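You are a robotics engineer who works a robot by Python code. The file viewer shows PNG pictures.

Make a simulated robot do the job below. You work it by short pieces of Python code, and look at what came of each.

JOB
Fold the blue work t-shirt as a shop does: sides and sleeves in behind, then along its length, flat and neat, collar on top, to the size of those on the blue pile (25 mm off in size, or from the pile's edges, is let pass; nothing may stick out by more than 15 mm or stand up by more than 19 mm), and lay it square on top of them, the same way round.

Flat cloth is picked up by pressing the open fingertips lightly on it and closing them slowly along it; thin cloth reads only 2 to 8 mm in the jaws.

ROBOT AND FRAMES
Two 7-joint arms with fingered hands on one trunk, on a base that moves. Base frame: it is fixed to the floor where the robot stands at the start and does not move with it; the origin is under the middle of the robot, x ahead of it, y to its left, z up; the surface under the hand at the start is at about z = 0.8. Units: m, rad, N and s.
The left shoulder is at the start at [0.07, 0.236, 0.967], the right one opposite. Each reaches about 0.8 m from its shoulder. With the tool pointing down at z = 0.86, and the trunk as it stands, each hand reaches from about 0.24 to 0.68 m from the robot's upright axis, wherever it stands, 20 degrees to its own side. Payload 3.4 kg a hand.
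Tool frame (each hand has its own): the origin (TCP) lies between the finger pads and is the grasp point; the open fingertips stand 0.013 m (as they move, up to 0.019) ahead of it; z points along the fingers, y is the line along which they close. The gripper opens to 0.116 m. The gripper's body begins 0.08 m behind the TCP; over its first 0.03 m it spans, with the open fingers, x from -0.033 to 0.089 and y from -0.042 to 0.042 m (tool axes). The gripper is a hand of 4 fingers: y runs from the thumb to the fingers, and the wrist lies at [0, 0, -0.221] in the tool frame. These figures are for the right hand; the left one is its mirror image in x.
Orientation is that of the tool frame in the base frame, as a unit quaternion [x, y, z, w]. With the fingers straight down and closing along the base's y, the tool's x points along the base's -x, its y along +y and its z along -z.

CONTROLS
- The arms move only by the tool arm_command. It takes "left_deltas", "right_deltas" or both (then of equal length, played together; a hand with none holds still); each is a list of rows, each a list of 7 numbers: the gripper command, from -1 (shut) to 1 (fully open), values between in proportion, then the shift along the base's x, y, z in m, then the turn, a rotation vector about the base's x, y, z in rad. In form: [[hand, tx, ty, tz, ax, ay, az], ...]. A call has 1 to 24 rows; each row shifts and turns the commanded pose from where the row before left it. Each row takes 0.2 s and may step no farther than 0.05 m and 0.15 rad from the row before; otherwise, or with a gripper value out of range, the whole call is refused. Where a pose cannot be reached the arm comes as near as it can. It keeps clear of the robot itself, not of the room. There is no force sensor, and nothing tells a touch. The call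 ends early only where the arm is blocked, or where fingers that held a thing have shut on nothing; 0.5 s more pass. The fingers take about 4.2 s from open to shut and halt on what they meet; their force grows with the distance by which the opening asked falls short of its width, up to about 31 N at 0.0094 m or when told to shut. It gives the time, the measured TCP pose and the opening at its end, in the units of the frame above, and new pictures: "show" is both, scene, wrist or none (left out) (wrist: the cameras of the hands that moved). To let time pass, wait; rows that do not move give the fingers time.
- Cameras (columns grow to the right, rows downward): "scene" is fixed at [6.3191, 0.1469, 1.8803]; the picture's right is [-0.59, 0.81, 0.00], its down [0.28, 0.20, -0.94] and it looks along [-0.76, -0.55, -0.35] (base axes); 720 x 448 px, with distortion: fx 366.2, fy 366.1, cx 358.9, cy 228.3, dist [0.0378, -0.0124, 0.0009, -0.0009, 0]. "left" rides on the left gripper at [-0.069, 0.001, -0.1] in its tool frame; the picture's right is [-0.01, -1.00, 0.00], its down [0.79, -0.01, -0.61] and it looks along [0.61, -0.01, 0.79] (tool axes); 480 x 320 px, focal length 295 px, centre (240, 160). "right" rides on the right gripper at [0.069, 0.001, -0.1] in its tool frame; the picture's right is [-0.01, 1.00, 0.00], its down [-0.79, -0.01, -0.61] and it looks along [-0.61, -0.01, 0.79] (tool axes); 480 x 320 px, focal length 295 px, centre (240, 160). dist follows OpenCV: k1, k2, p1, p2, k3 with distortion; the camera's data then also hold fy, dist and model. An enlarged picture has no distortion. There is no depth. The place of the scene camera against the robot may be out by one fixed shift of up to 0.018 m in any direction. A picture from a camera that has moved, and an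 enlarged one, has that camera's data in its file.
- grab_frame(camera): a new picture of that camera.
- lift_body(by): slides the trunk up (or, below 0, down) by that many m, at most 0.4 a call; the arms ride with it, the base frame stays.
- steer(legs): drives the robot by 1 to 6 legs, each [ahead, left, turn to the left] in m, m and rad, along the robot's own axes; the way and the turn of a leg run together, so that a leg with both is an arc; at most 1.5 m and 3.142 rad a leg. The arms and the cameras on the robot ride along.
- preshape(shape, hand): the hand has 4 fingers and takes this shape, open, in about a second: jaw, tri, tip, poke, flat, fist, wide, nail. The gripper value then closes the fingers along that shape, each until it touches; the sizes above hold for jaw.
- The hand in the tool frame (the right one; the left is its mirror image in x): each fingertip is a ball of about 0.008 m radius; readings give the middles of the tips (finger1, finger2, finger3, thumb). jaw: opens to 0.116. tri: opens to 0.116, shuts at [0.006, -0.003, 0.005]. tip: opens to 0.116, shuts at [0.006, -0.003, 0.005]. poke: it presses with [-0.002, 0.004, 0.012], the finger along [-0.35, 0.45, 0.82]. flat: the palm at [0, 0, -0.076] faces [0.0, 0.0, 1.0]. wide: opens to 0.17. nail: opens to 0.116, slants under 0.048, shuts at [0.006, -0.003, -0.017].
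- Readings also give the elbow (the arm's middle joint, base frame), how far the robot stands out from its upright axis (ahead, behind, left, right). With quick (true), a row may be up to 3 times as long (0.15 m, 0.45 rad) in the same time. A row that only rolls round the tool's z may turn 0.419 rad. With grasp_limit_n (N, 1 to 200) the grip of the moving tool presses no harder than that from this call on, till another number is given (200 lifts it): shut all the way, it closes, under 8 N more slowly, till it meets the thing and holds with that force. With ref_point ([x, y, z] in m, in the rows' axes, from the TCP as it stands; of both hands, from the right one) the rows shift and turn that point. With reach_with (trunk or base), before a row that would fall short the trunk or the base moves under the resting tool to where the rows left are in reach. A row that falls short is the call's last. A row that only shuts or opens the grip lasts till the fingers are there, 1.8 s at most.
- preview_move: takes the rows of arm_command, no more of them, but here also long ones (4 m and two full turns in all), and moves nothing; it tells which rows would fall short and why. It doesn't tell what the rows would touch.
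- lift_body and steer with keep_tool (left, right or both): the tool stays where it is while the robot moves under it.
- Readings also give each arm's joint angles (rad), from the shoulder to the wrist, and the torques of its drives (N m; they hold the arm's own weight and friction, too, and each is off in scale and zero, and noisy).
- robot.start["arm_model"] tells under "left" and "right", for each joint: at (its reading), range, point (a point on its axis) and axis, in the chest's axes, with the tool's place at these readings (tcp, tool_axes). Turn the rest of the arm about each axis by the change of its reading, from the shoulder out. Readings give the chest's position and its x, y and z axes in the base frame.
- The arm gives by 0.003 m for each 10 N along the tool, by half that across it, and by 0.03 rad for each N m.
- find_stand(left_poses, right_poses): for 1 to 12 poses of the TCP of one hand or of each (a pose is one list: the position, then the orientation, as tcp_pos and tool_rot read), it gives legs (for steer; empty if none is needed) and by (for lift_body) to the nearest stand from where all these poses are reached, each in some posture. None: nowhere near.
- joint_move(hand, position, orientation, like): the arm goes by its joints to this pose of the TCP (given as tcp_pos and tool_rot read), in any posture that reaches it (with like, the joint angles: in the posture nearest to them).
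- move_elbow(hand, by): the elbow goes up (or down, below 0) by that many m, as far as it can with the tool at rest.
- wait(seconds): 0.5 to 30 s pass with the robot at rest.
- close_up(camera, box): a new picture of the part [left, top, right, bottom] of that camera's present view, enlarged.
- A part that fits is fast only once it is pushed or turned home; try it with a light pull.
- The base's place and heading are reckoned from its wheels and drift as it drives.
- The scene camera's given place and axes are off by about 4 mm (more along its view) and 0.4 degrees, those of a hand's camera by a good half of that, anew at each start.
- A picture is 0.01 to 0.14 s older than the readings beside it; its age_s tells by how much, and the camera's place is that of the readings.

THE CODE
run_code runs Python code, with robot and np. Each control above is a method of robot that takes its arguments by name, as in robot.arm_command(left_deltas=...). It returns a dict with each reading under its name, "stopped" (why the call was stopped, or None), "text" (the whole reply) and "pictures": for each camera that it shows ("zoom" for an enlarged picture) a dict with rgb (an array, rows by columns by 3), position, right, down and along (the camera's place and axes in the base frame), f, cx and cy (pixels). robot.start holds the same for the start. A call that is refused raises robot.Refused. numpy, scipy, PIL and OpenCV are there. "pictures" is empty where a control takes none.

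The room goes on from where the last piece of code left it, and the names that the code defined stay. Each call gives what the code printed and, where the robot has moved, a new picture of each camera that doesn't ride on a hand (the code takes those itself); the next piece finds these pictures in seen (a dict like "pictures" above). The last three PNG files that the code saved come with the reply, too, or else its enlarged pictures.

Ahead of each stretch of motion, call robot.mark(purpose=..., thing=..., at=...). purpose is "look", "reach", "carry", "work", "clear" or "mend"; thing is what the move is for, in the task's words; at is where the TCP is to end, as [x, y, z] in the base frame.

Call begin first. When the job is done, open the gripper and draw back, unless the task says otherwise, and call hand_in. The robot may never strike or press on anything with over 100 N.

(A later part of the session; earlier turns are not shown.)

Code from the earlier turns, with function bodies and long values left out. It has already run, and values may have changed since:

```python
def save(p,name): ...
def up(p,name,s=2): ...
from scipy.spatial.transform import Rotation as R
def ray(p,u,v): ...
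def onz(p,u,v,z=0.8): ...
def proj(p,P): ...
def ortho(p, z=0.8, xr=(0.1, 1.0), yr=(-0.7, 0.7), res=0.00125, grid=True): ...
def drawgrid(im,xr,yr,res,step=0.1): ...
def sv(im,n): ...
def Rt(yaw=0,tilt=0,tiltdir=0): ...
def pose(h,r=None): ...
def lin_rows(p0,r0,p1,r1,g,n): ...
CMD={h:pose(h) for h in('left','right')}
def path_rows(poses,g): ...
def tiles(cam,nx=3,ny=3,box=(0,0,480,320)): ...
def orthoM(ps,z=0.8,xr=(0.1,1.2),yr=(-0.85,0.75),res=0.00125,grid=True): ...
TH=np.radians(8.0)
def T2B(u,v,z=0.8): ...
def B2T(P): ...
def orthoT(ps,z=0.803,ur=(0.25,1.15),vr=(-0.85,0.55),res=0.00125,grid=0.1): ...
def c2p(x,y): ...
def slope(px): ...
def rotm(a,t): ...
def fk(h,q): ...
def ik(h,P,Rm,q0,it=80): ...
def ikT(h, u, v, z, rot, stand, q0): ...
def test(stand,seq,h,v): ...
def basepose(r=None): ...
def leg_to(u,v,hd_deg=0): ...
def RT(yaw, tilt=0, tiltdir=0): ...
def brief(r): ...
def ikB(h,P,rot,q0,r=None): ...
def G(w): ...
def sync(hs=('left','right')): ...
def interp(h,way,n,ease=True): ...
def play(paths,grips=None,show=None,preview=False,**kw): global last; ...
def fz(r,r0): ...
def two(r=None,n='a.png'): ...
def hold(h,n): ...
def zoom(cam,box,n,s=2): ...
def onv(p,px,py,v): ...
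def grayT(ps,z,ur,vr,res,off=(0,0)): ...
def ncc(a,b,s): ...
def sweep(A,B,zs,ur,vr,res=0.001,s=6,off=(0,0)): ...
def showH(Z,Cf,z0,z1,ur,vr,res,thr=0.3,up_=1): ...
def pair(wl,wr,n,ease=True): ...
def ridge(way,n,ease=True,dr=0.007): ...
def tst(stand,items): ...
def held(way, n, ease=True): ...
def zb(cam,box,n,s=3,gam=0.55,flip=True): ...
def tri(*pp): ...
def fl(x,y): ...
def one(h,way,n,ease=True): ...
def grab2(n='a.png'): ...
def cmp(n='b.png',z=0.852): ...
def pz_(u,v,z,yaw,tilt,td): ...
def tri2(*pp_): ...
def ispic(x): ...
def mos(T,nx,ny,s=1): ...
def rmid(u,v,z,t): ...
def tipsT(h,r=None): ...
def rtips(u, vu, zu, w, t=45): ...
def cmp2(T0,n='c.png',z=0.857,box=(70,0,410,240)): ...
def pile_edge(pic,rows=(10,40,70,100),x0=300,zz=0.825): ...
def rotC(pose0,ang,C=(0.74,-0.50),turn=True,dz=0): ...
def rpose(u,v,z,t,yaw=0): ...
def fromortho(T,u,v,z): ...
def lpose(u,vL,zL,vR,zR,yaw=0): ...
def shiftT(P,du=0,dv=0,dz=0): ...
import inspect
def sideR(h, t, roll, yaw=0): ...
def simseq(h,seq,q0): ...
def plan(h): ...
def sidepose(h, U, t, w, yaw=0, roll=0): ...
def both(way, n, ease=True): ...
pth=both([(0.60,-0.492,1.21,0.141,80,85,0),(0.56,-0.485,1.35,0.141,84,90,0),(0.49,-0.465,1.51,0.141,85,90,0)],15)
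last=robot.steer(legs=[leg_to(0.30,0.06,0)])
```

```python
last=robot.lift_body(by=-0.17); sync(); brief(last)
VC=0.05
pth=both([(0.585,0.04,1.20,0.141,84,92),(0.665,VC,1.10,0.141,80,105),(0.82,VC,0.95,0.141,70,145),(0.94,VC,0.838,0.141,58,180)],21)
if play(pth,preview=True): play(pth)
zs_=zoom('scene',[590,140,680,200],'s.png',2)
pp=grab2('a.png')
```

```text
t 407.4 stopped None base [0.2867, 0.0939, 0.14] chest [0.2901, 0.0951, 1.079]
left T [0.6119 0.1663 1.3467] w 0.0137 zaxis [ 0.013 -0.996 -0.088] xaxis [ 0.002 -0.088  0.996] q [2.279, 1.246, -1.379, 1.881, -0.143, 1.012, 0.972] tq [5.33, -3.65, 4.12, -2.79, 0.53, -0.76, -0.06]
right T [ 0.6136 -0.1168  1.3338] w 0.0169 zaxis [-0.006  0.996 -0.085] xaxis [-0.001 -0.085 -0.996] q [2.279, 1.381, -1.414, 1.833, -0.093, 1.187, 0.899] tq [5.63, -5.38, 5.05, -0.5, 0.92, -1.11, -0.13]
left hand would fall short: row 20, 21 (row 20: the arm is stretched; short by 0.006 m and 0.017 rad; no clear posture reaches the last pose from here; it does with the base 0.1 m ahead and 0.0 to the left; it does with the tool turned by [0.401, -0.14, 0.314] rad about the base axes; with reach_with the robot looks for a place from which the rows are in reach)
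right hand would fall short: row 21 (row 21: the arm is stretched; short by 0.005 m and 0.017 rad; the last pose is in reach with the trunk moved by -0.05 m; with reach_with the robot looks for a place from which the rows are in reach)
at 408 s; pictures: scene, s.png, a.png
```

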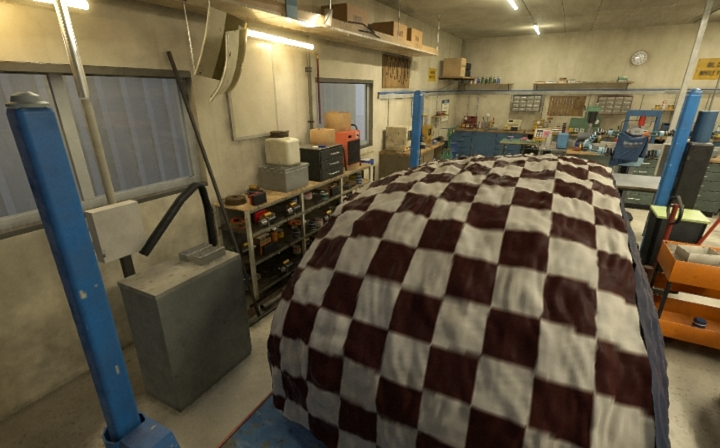

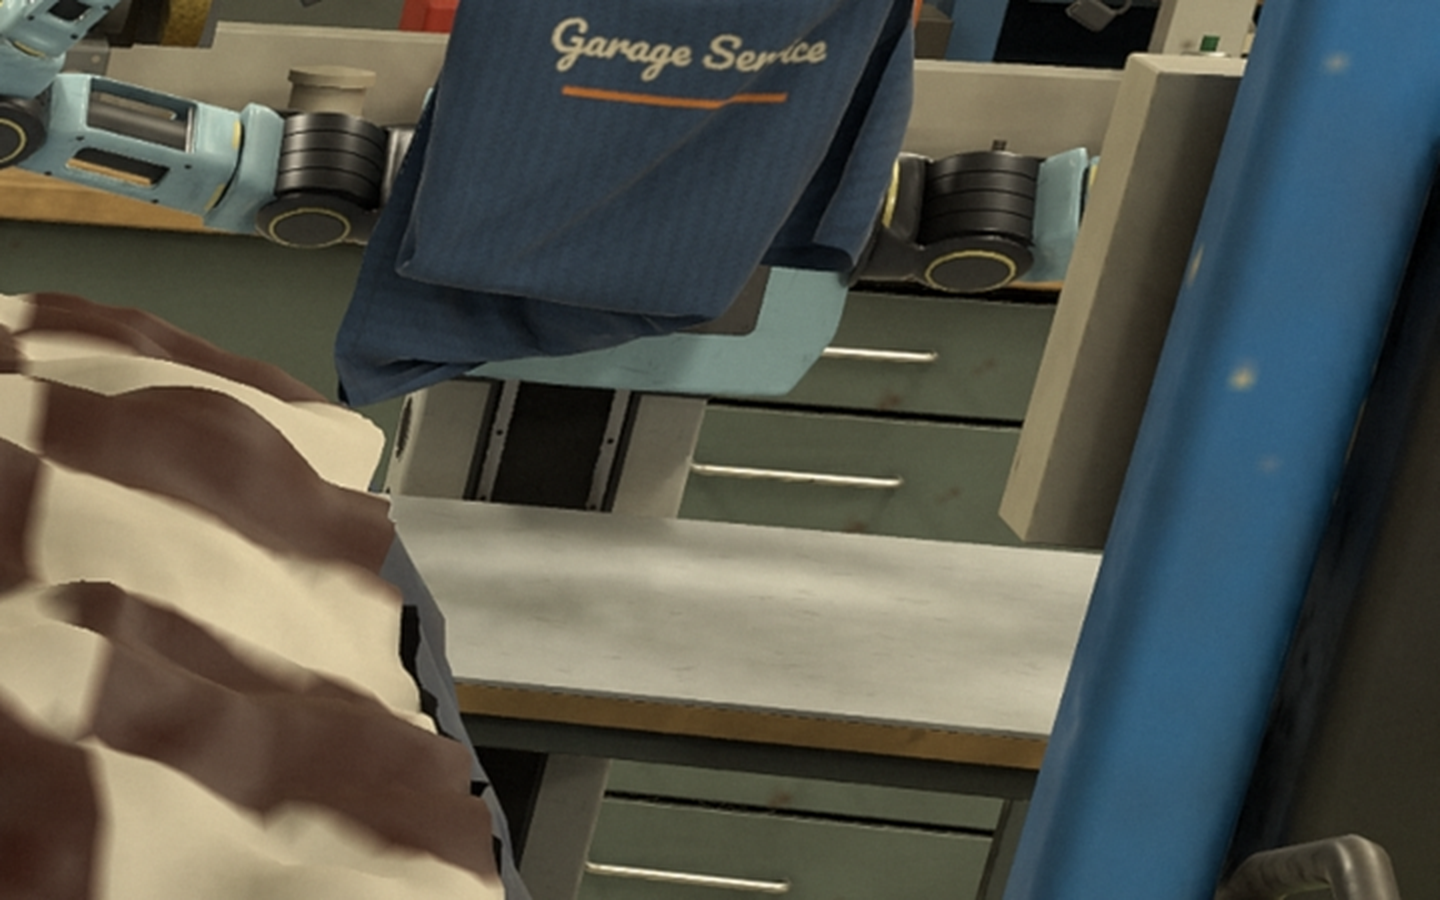

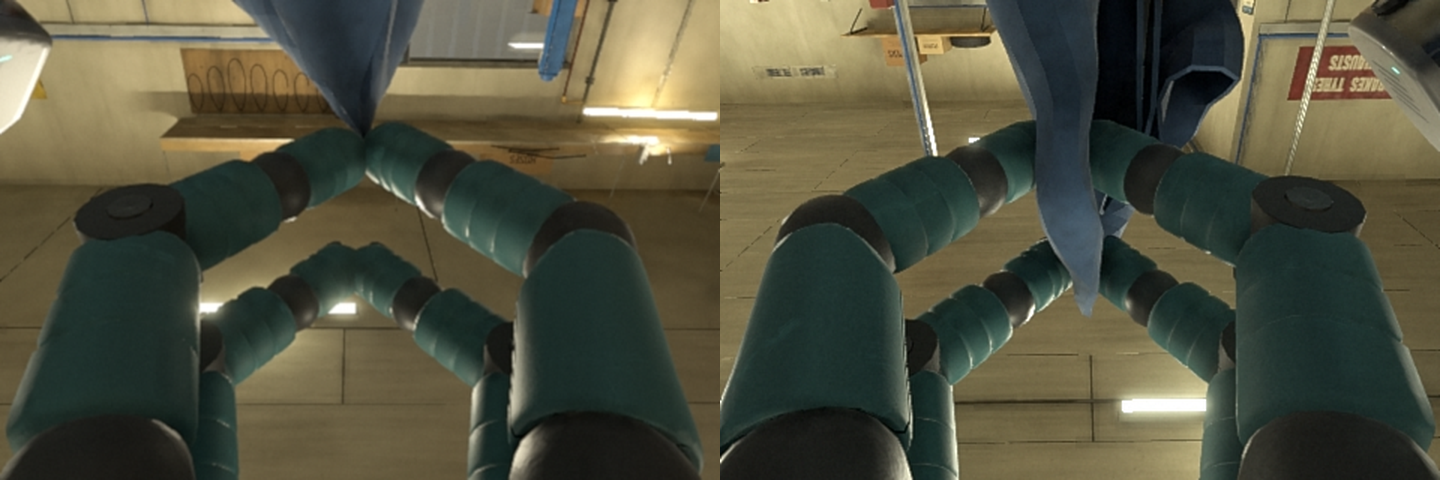

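```python
pth=both([(0.585,0.04,1.20,0.141,84,92),(0.66,VC,1.10,0.141,80,105),(0.805,VC,0.95,0.141,70,145),(0.915,VC,0.836,0.141,58,180)],21)
if play(pth,preview=True): play(pth)
zs_=zoom('scene',[590,150,680,210],'s.png',2)
pp=grab2('a.png')
```

```text
every row is in reach
t 413.5 stopped stopped in row 21 (left hand): the held thing left the tool; the commanded pose is now the measured one base [0.2867, 0.0939, 0.14] chest [0.2923, 0.0955, 1.0796]
left T [0.922  0.191  0.8351] w 0.0 zaxis [-0.002 -0.847 -0.531] xaxis [ 1.    -0.003  0.002] q [1.463, 0.398, -2.0, 0.518, -0.152, 1.342, 1.332] tq [14.35, -0.13, 3.62, -2.51, 0.78, 0.11, -0.04]
right T [ 0.9096 -0.0907  0.8356] w 0.0166 zaxis [-0.003  0.849 -0.529] xaxis [-1.    -0.005 -0.003] q [1.524, 0.529, -2.059, 0.735, -0.12, 1.255, 1.319] tq [16.25, -0.78, 5.01, -0.92, 0.99, 0.12, -0.09]
time_s: 413.5
left_tcp_pos: [0.8864, 0.3175, 0.8351]
left_tool_rot: [0.873, 0.059, 0.034, 0.483]
left_width: 0.0
left_shape: jaw
left_fingertips: [[-0.0195, 0.0052, 0.0046], [0.0188, 0.0058, 0.0041], [0.0195, -0.0059, 0.0036], [-0.0186, -0.0056, 0.0032]]
left_joint angles: [1.463, 0.398, -2.0, 0.518, -0.152, 1.342, 1.332]
left_joint torques: [14.35, -0.13, 3.62, -2.51, 0.78, 0.11, -0.04]
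left_elbow: [0.568, 0.458, 1.039]
right_tcp_pos: [0.9134, 0.0368, 0.8356]
right_tool_rot: [-0.064, 0.872, 0.484, -0.034]
right_width: 0.0166
right_shape: jaw
right_fingertips: [[0.0192, 0.005, -0.0001], [-0.0199, 0.0078, 0.0007], [-0.019, -0.0072, 0.0007], [0.0185, -0.0113, 0.001]]
right_joint angles: [1.524, 0.529, -2.059, 0.735, -0.12, 1.255, 1.319]
right_joint torques: [16.25, -0.78, 5.01, -0.92, 0.99, 0.12, -0.09]
right_elbow: [0.6541, -0.207, 1.054]
left joints allow a turn about the tool's z of: [4.363, -1.745]
right joints allow a turn about the tool's z of: [1.745, -4.538]
trunk travel left (down, up): [-0.586, 0.354]
robot x, y, heading: [0.2867, 0.0939, 0.14]
stands out: [0.67, 0.26, 0.39, 0.42]
chest position: [0.2923, 0.0955, 1.0796]
chest axes: [[0.9893, 0.1459, -0.0036], [-0.1459, 0.9893, 0.0001], [0.0036, 0.0005, 1.0]]
stopped in row 21 (left hand): the held thing left the tool; the commanded pose is now the measured one
at 414 s; pictures: scene, s.png, a.png
```

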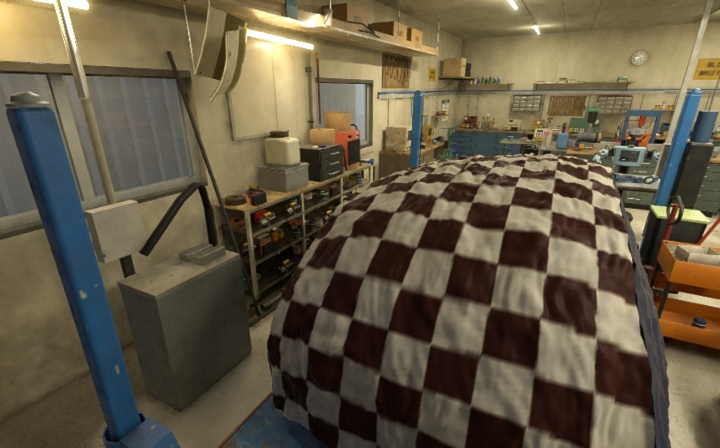

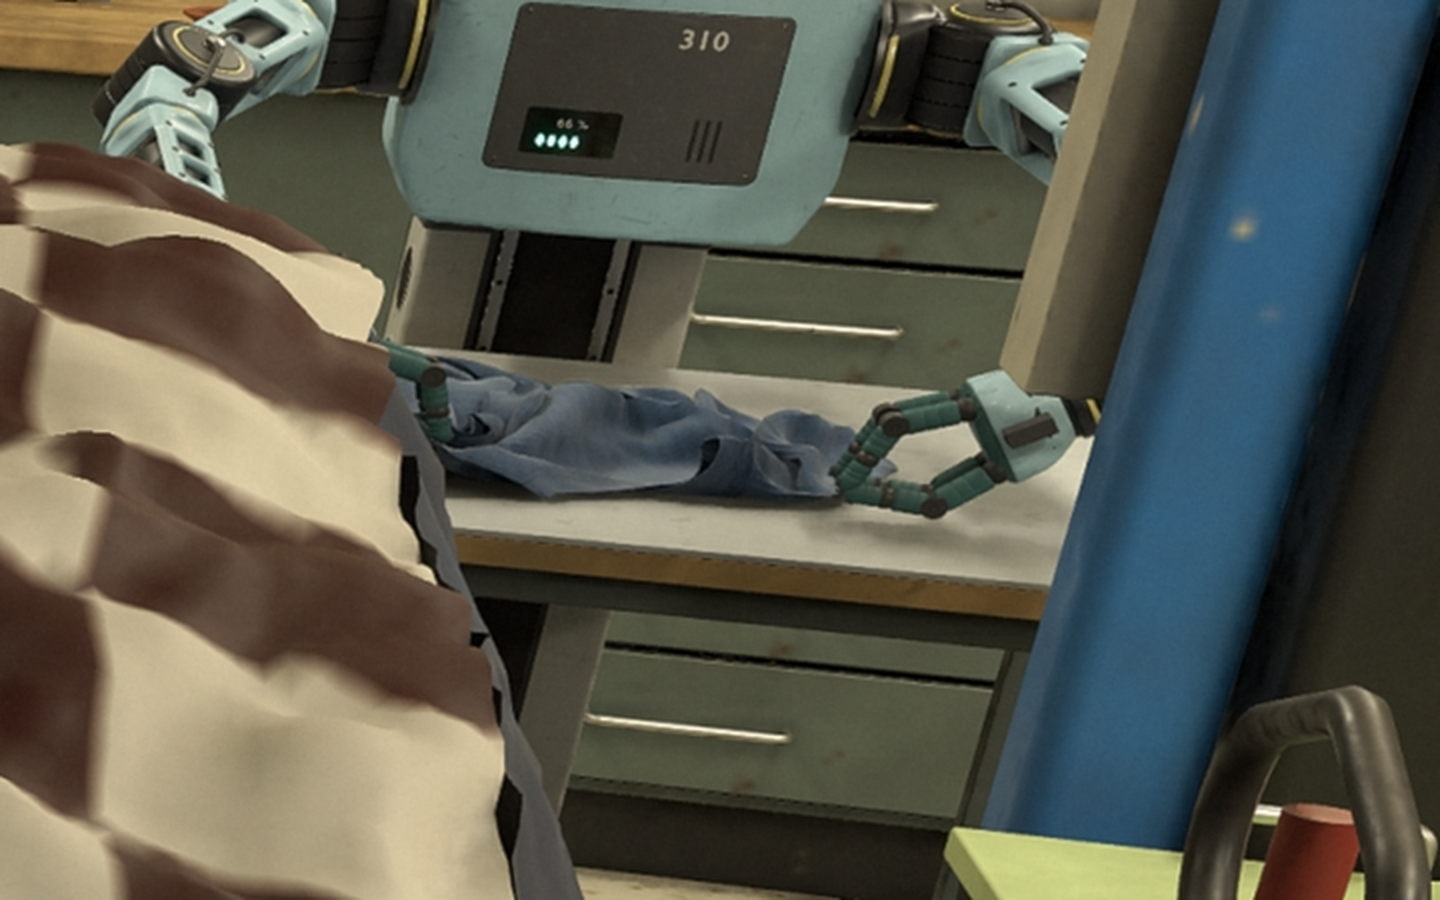

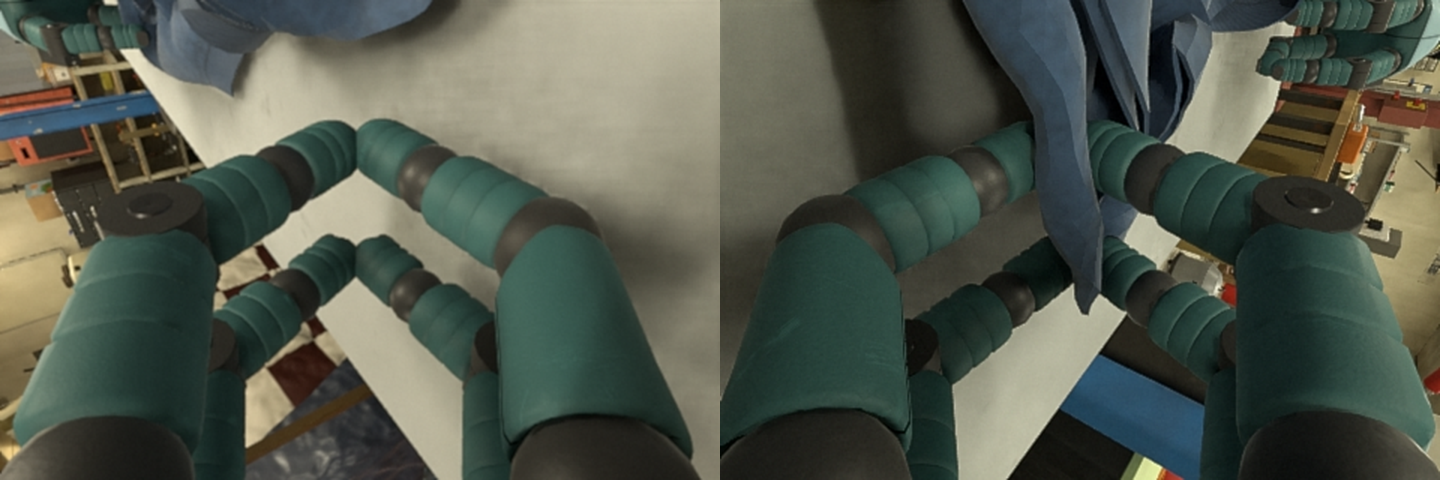

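```python
sync()
robot.mark(purpose='mend',thing='blue work t-shirt: see how it lies, to spread it',at=T2B(0.70,0.20,1.08).tolist())
pth={'left':interp('left',[(T2B(0.86,0.22,0.93),R.from_euler('z',TH)*sideR('left',40,155)),(T2B(0.70,0.20,1.08),RT(90))],16)}
if play(pth,{'left':1},preview=True): play(pth,{'left':1})
p1=robot.grab_frame(camera='left')['pictures']['left']; up(p1,'l.png',2)
A1=tiles('left',3,3)
sv(orthoT(A1,0.815,(0.35,1.08),(-0.40,0.35),0.0007,0.1),'o.png')
```

```text
every row is in reach
t 417.9 stopped None base [0.2867, 0.0939, 0.14] chest [0.2915, 0.0951, 1.0796]
left T [0.6987 0.1997 1.0802] w 0.1148 zaxis [ 0.003 -0.    -1.   ] xaxis [ 0.002 -1.     0.   ] q [2.524, 0.663, -1.998, 1.791, -0.833, 1.639, 0.986] tq [8.62, -1.61, 5.04, -3.91, 0.16, 0.09, -0.06]
right T [ 0.9096 -0.0911  0.8355] w 0.0166 zaxis [-0.     0.849 -0.529] xaxis [-1.    -0.003 -0.003] q [1.52, 0.525, -2.059, 0.728, -0.12, 1.258, 1.318] tq [16.43, -0.82, 4.94, -0.73, 1.04, 0.21, -0.02]
at 418 s; pictures: scene, l.png, o.png
```

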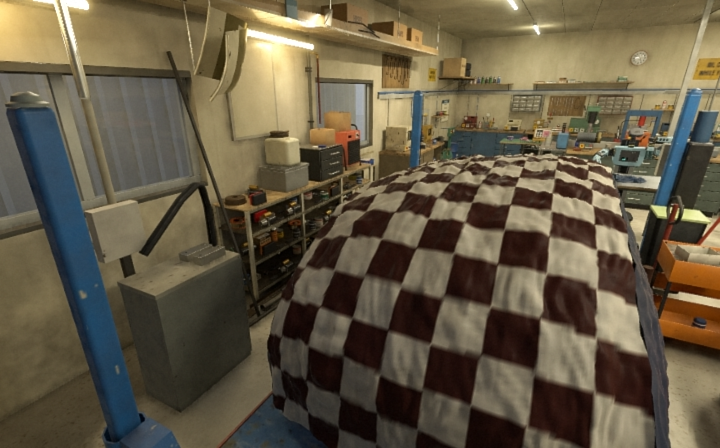

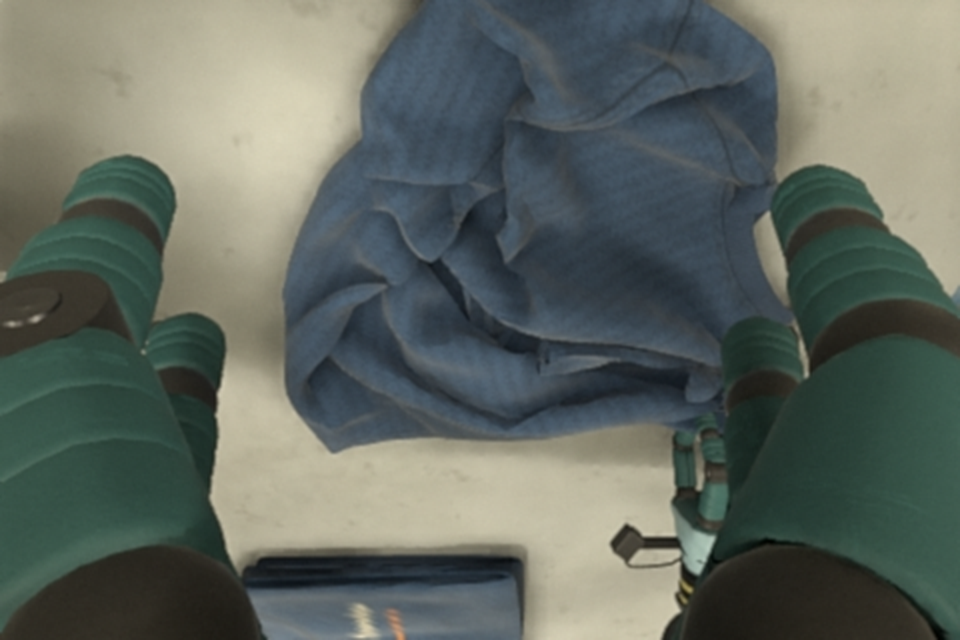

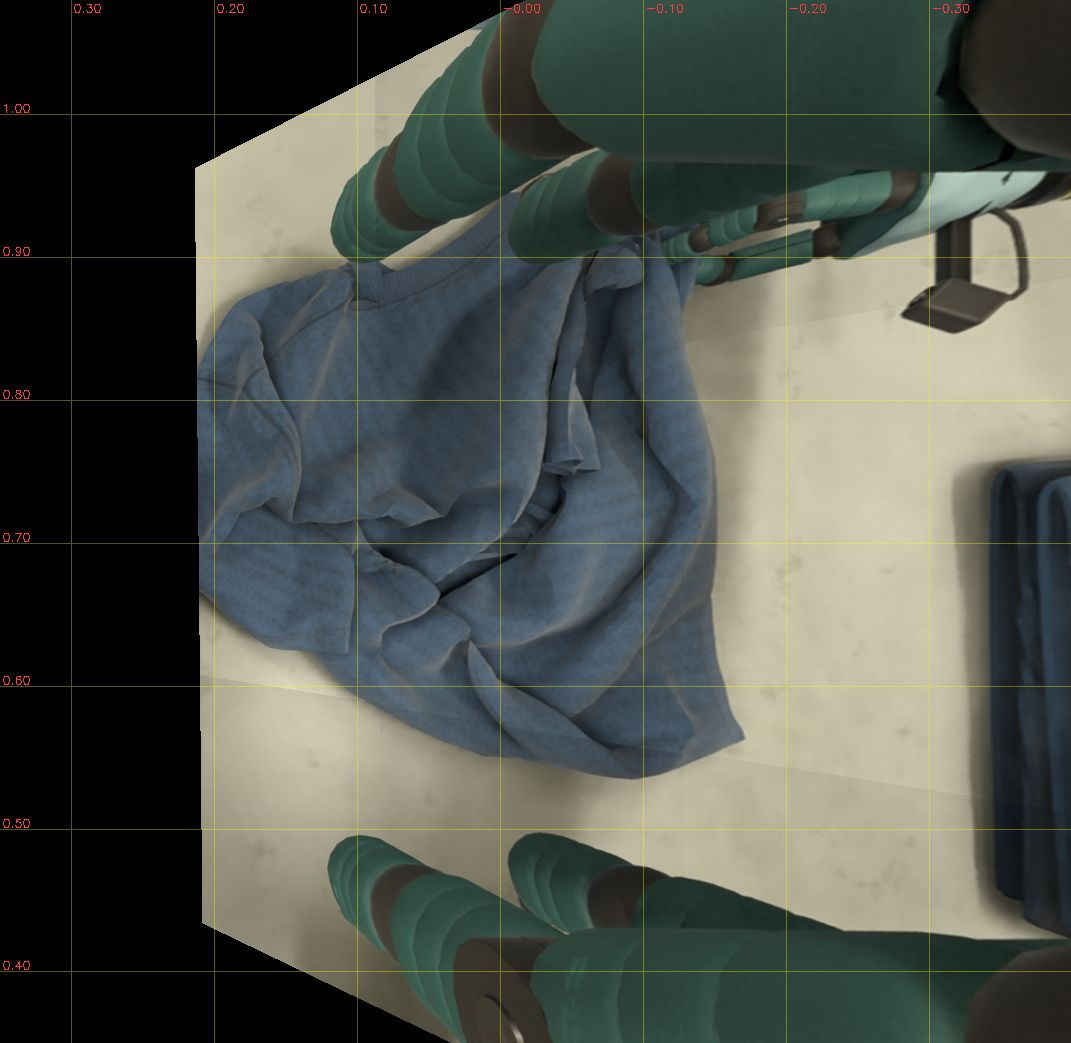

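```python
z1=zoom('left',[200,110,380,230],'z.png',2)
z2=zoom('left',[130,120,280,230],'z2.png',2)
z3=zoom('left',[170,0,400,150],'z3.png',2)
```

```text
at 423 s; pictures: z.png, z2.png, z3.png
```

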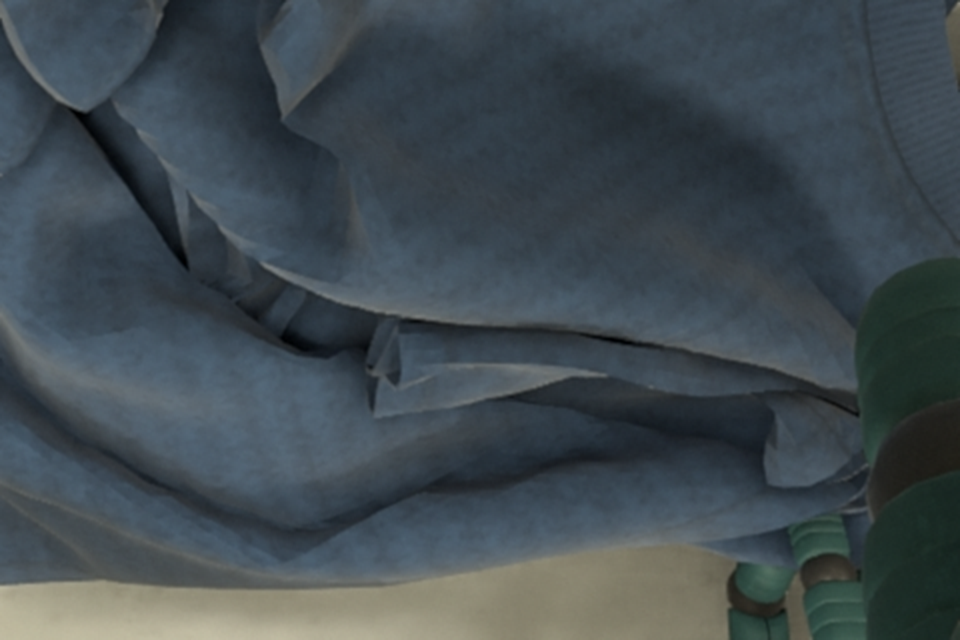

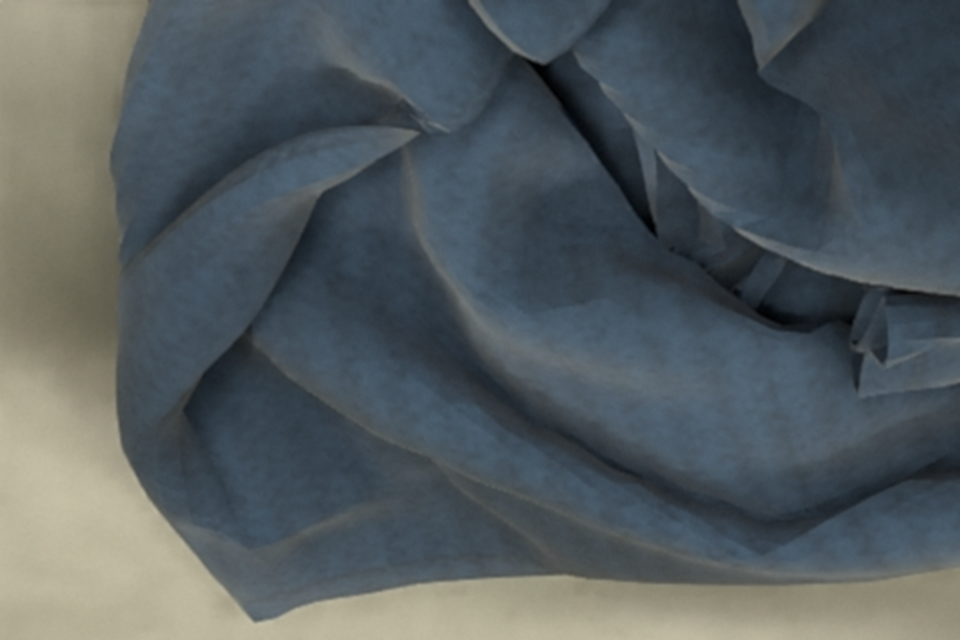

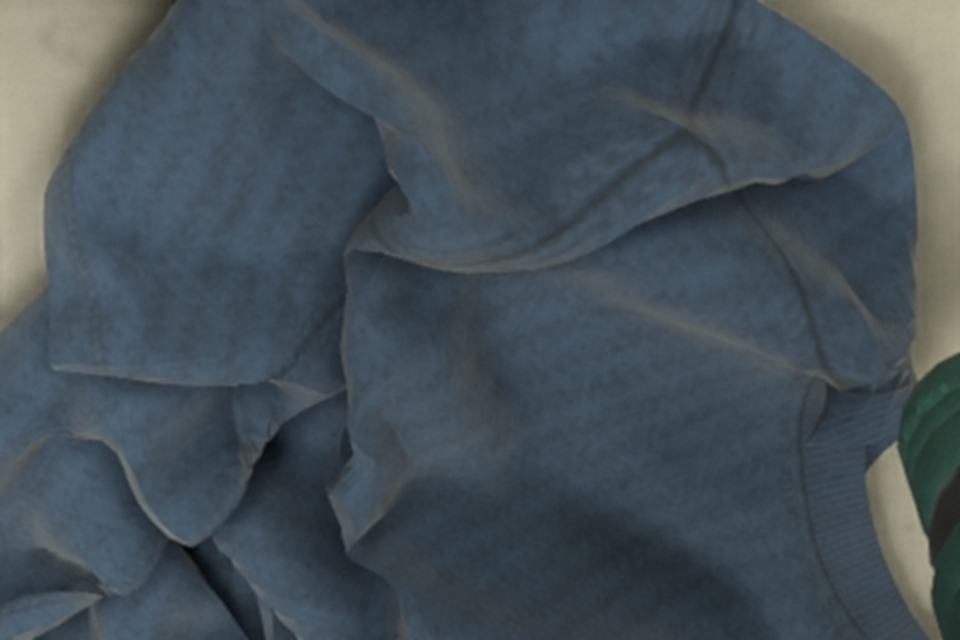

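```python
robot.mark(purpose='mend',thing='blue work t-shirt: let go, to take its hem corners',at=T2B(0.80,-0.13,1.0).tolist())
P0=CMD['right']; qa=R.from_euler('z',TH)*sideR('right',52,180)
p_a=interp('right',[(P0[0]+np.array([0,0,0.008]),qa)],4,False)
CMD['right']=p_a[-1]
p_b=interp('right',[(T2B(0.905,-0.135,0.875),R.from_euler('z',TH)*sideR('right',42,175)),(T2B(0.80,-0.135,1.0),RT(90))],16)
CMD['right']=P0
pth={'right':p_a+p_b[1:]}; gs=[G(0.035)]*7+[1]*13
if play(pth,{'right':gs},preview=True): play(pth,{'right':gs})
pp=grab2('a.png')
A2=tiles('right',3,3); A1=tiles('left',3,3)
sv(orthoT(A2,0.825,(0.50,1.03),(-0.25,0.30),0.0005,0.05),'o.png')
```

```text
every row is in reach
t 427.8 stopped None base [0.2867, 0.0939, 0.14] chest [0.2913, 0.0953, 1.0793]
left T [0.6987 0.1998 1.0801] w 0.1148 zaxis [ 0. -0. -1.] xaxis [ 0.002 -1.     0.   ] q [2.522, 0.661, -1.997, 1.787, -0.831, 1.641, 0.984] tq [8.76, -1.37, 4.95, -3.97, 0.07, 0.02, -0.02]
right T [ 0.7986 -0.1355  1.0011] w 0.1148 zaxis [-0.004  0.002 -1.   ] xaxis [ 0.002 -1.    -0.002] q [2.311, 0.632, -2.145, 1.555, -0.993, 1.511, 0.738] tq [13.46, -2.03, 6.15, -1.39, 0.0, 0.14, -0.11]
at 428 s; pictures: scene, a.png, o.png
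```

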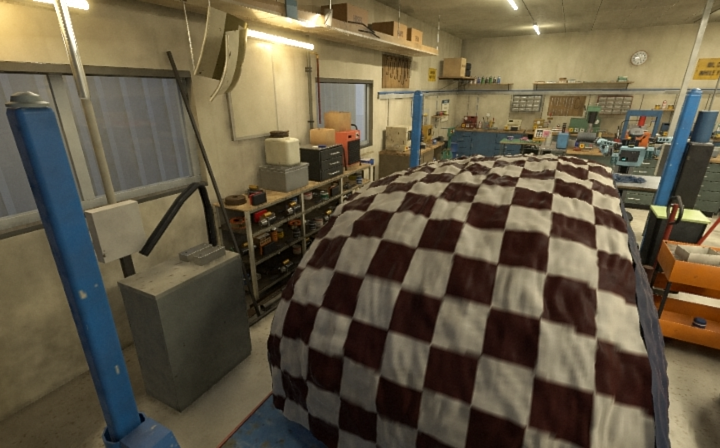

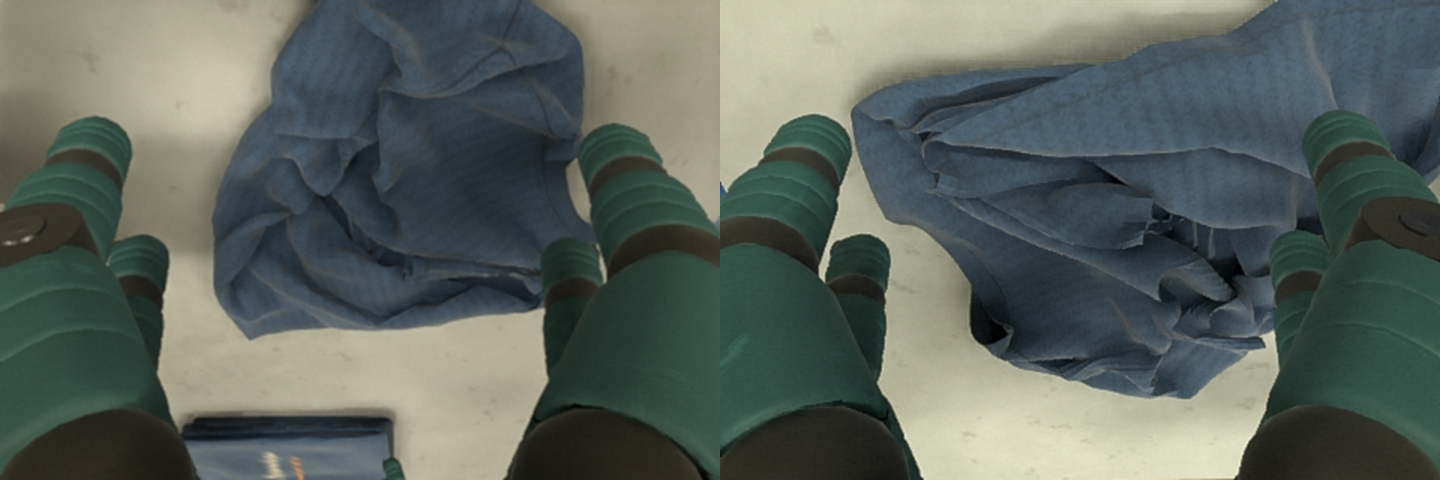

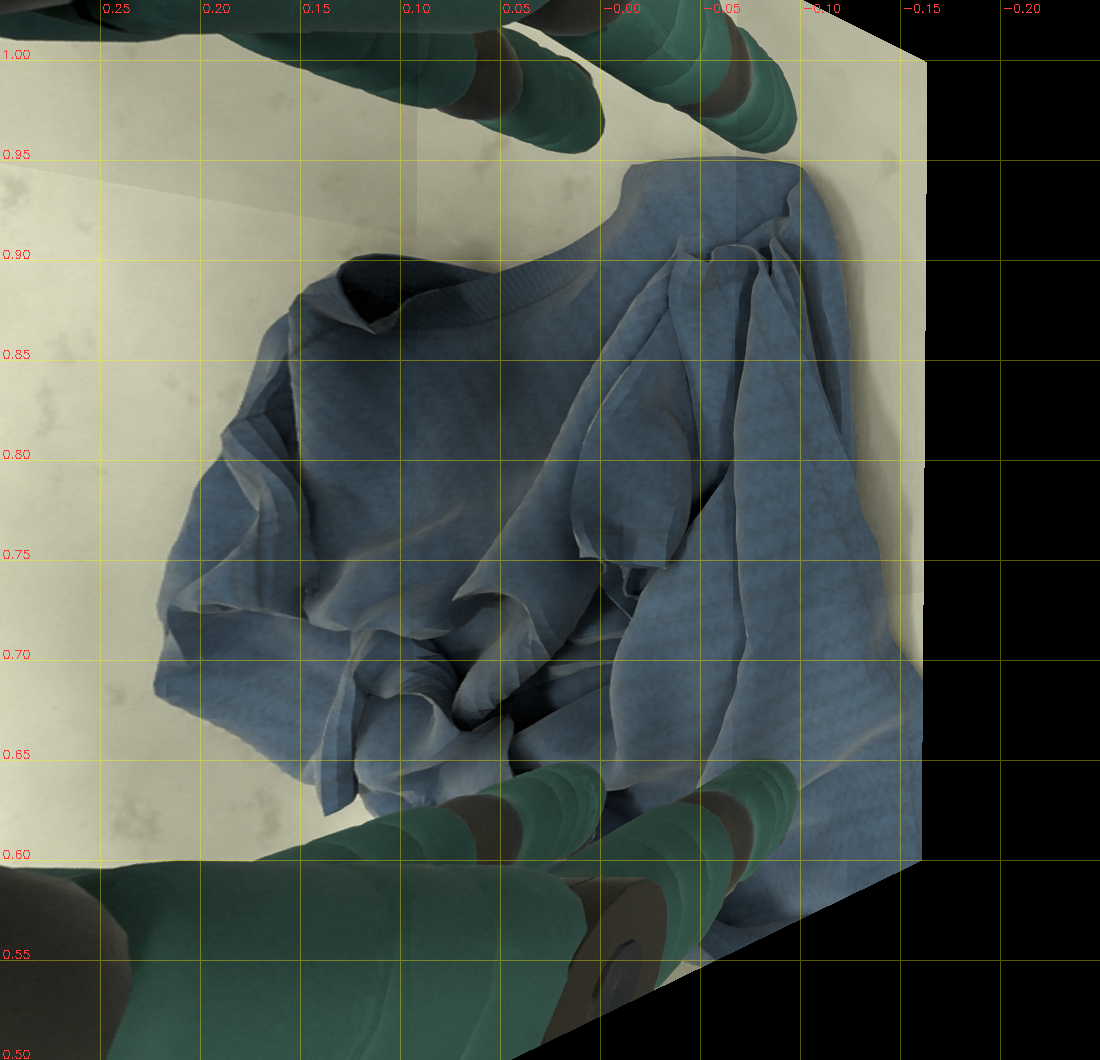

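```python
z1=zoom('right',[85,40,235,160],'z.png',2)
z2=zoom('right',[200,80,380,220],'z2.png',2)
z3=zoom('left',[310,150,390,220],'z3.png',2)
```

```text
at 428 s; pictures: z.png, z2.png, z3.png
```

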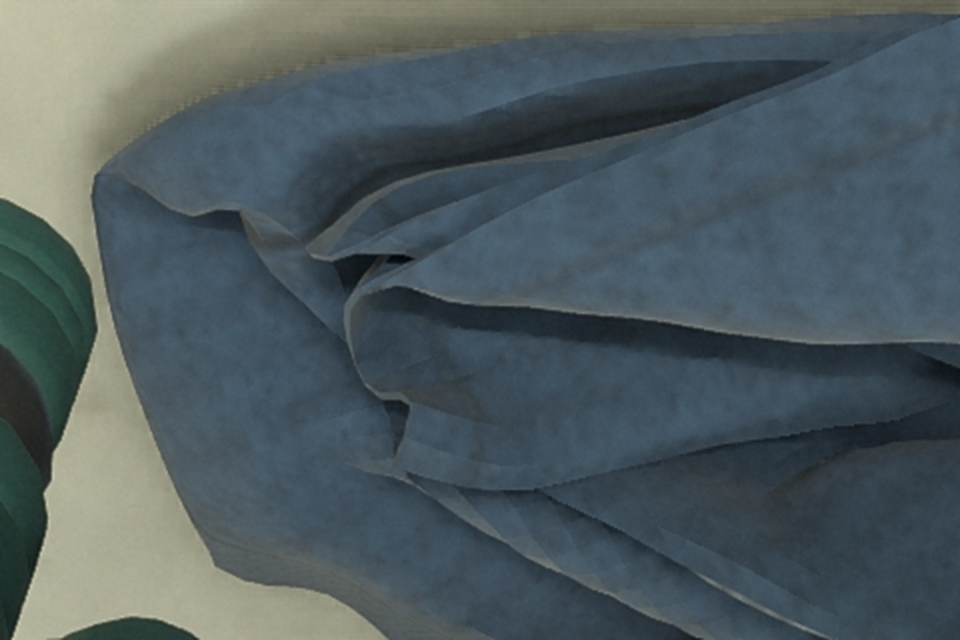

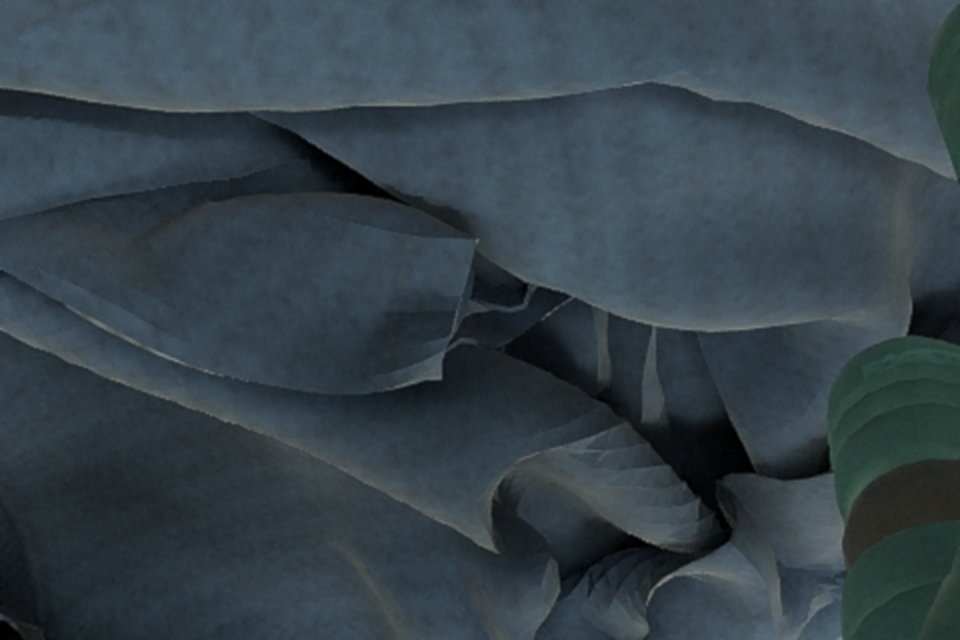

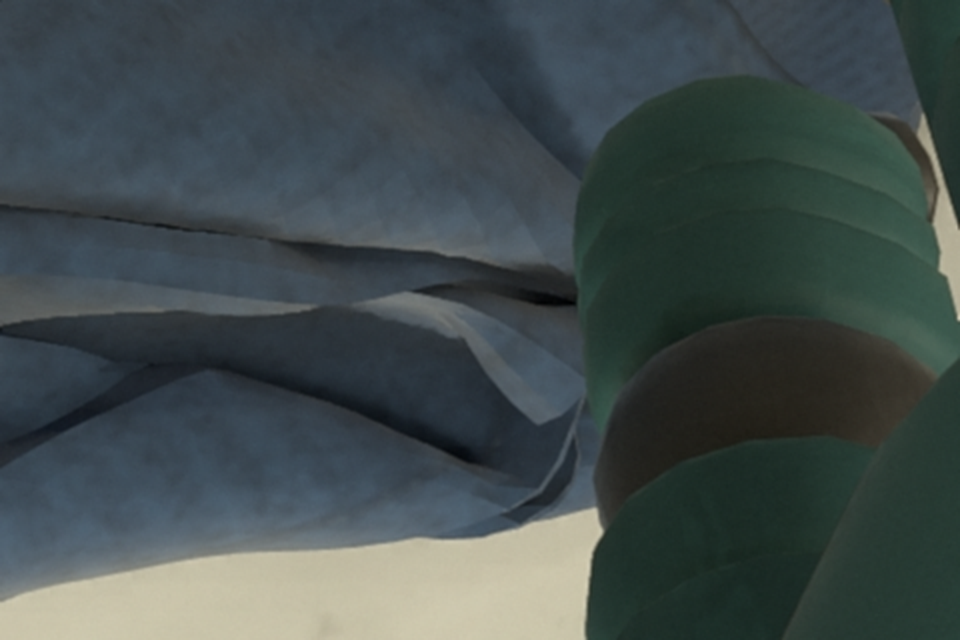

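```python
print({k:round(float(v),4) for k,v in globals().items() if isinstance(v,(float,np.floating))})
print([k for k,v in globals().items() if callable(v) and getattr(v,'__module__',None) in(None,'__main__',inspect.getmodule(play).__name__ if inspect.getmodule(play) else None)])
sv(orthoT(A1,0.805,(0.48,0.75),(-0.25,0.05),0.0003,0.05),'o.png')
```

```text
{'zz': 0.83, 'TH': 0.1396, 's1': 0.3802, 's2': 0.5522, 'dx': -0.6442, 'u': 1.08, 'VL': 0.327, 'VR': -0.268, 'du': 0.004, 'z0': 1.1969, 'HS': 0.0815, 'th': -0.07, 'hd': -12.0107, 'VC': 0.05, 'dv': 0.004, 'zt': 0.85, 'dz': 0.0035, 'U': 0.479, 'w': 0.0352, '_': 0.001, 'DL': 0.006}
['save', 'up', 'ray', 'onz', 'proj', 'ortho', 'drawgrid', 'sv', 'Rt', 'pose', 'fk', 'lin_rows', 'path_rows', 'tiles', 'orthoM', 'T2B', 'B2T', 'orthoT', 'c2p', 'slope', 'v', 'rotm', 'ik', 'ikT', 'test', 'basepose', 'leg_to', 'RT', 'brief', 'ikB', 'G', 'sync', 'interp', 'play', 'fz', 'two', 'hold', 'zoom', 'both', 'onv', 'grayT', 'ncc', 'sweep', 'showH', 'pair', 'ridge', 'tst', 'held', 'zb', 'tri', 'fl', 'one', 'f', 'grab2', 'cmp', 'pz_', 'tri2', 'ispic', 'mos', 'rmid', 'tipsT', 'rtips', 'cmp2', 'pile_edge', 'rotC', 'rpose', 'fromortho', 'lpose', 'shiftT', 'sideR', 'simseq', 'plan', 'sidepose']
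at 428 s; pictures: o.png
```

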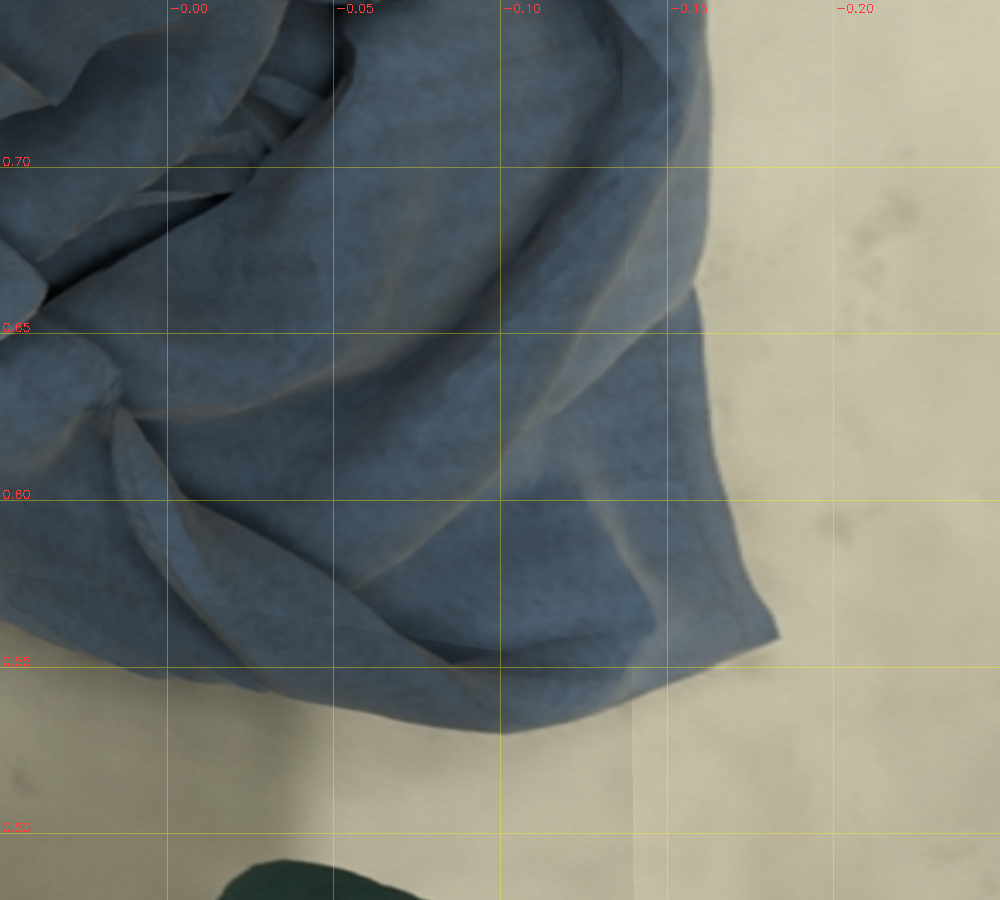

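```python
robot.mark(purpose='mend',thing='blue work t-shirt: take its free hem corner',at=T2B(0.589,-0.153,0.813).tolist())
pth={'left':interp('left',[(T2B(0.62,-0.06,0.98),RT(40)),(T2B(0.589,-0.153,0.86),RT(15))],15),
     'right':interp('right',[(T2B(0.80,-0.24,1.04),RT(90))],15)}
if play(pth,{'left':G(0.04)},preview=True): play(pth,{'left':G(0.04)})
pp=grab2('a.png'); print(tipsT('left'))
sv(orthoT(tiles('left',2,2,(120,0,360,200)),0.805,(0.50,0.68),(-0.23,-0.07),0.00025,0.02),'o.png')
```

```text
left hand would fall short: row 15 (row 15: joint 2 at its end (1 is at the shoulder); short by 0.008 m and 0.017 rad; no clear posture reaches the last pose from here; it does with the base -0.071 m ahead and -0.071 to the left; it does with the tool turned by [-0.244, -0.105, 0.0] rad about the base axes; with reach_with the robot looks for a place from which the rows are in reach)
[[0.6327 0.2184 1.0757]
 [0.6323 0.1801 1.0761]
 [0.7643 0.1809 1.0756]
 [0.7649 0.2176 1.0762]]
at 428 s; pictures: scene, a.png, o.png
```

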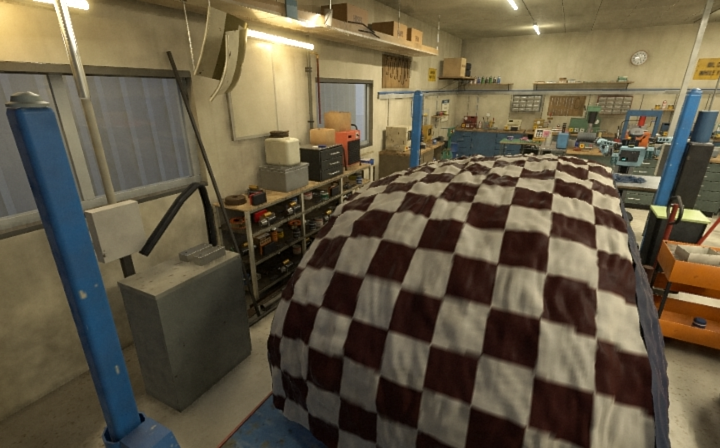

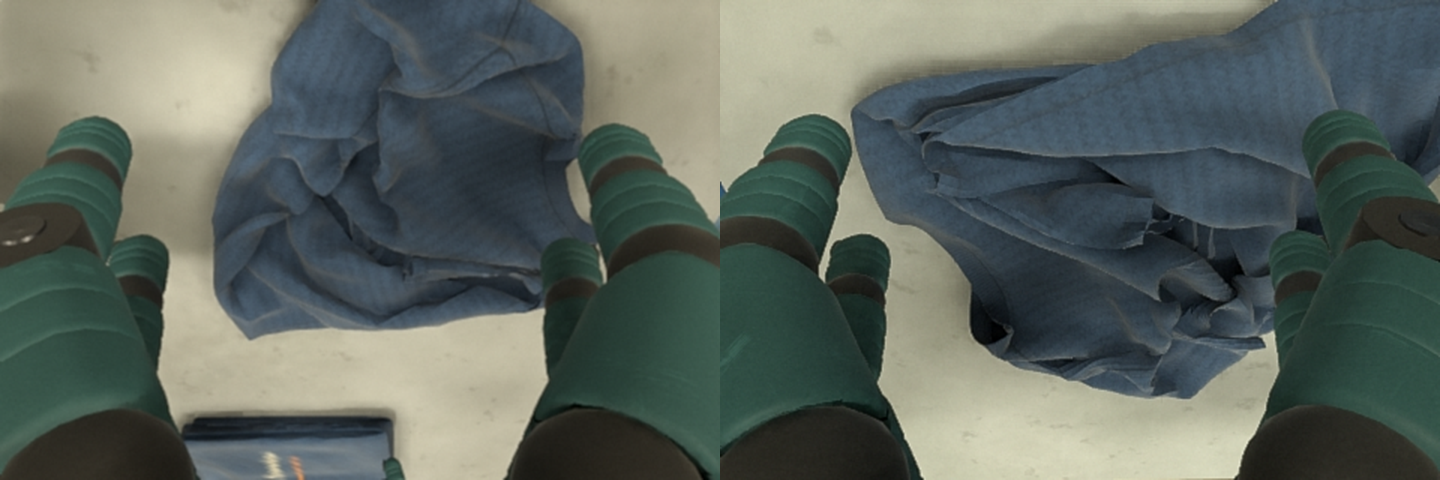

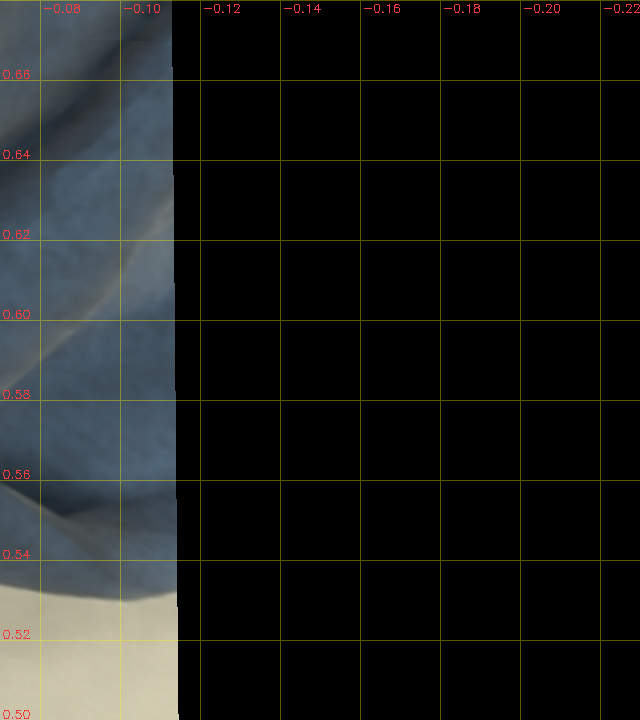

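```python
last=robot.steer(legs=[leg_to(0.16,-0.03,0)]); sync(); brief(last)
pth={'left':interp('left',[(T2B(0.58,-0.04,0.98),RT(48)),(T2B(0.589,-0.153,0.86),RT(15))],13),
     'right':interp('right',[(T2B(0.68,-0.38,1.04),RT(90))],13)}
if play(pth,{'left':G(0.04)},preview=True): play(pth,{'left':G(0.04)})
pp=grab2('a.png'); print(tipsT('left'))
sv(orthoT(tiles('left',2,2,(120,0,360,200)),0.805,(0.50,0.68),(-0.23,-0.07),0.00025,0.02),'o.png')
```

```text
t 429.7 stopped None base [0.1665, -0.007, 0.148] chest [0.1681, -0.0079, 1.0794]
left T [0.5615 0.1164 1.0809] w 0.1148 zaxis [ 0.003 -0.    -1.   ] xaxis [ 0.008 -1.     0.   ] q [2.524, 0.663, -1.997, 1.789, -0.831, 1.641, 0.986] tq [8.1, -1.61, 4.46, -4.08, -0.02, -0.01, -0.07]
right T [ 0.6629 -0.2185  1.0019] w 0.1148 zaxis [-0.001  0.002 -1.   ] xaxis [ 0.008 -1.    -0.002] q [2.311, 0.634, -2.145, 1.557, -0.993, 1.511, 0.738] tq [12.28, -2.96, 6.04, -1.94, 0.09, 0.05, -0.14]
every row is in reach
t 433.5 stopped None base [0.1664, -0.0071, 0.148] chest [0.1697, -0.0088, 1.0788]
left T [ 0.5909 -0.1532  0.8596] w 0.041 zaxis [-0.004  0.004 -1.   ] xaxis [-0.966 -0.258  0.003] q [1.871, -0.204, -1.911, 1.218, -1.141, 1.318, -0.005] tq [10.72, 2.26, 5.51, -2.72, 0.05, 0.04, -0.07]
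right T [ 0.6813 -0.3798  1.0393] w 0.1148 zaxis [-0.    -0.003 -1.   ] xaxis [-0.002 -1.     0.003] q [2.374, 0.853, -2.21, 1.323, -1.1, 1.705, 0.349] tq [11.66, -5.96, 6.32, -1.34, 0.06, 0.05, -0.1]
[[ 0.6017 -0.1213  0.8555]
 [ 0.5664 -0.1307  0.8561]
 [ 0.5799 -0.1847  0.8542]
 [ 0.6157 -0.1761  0.8553]]
at 433 s; pictures: scene, a.png, o.png
```

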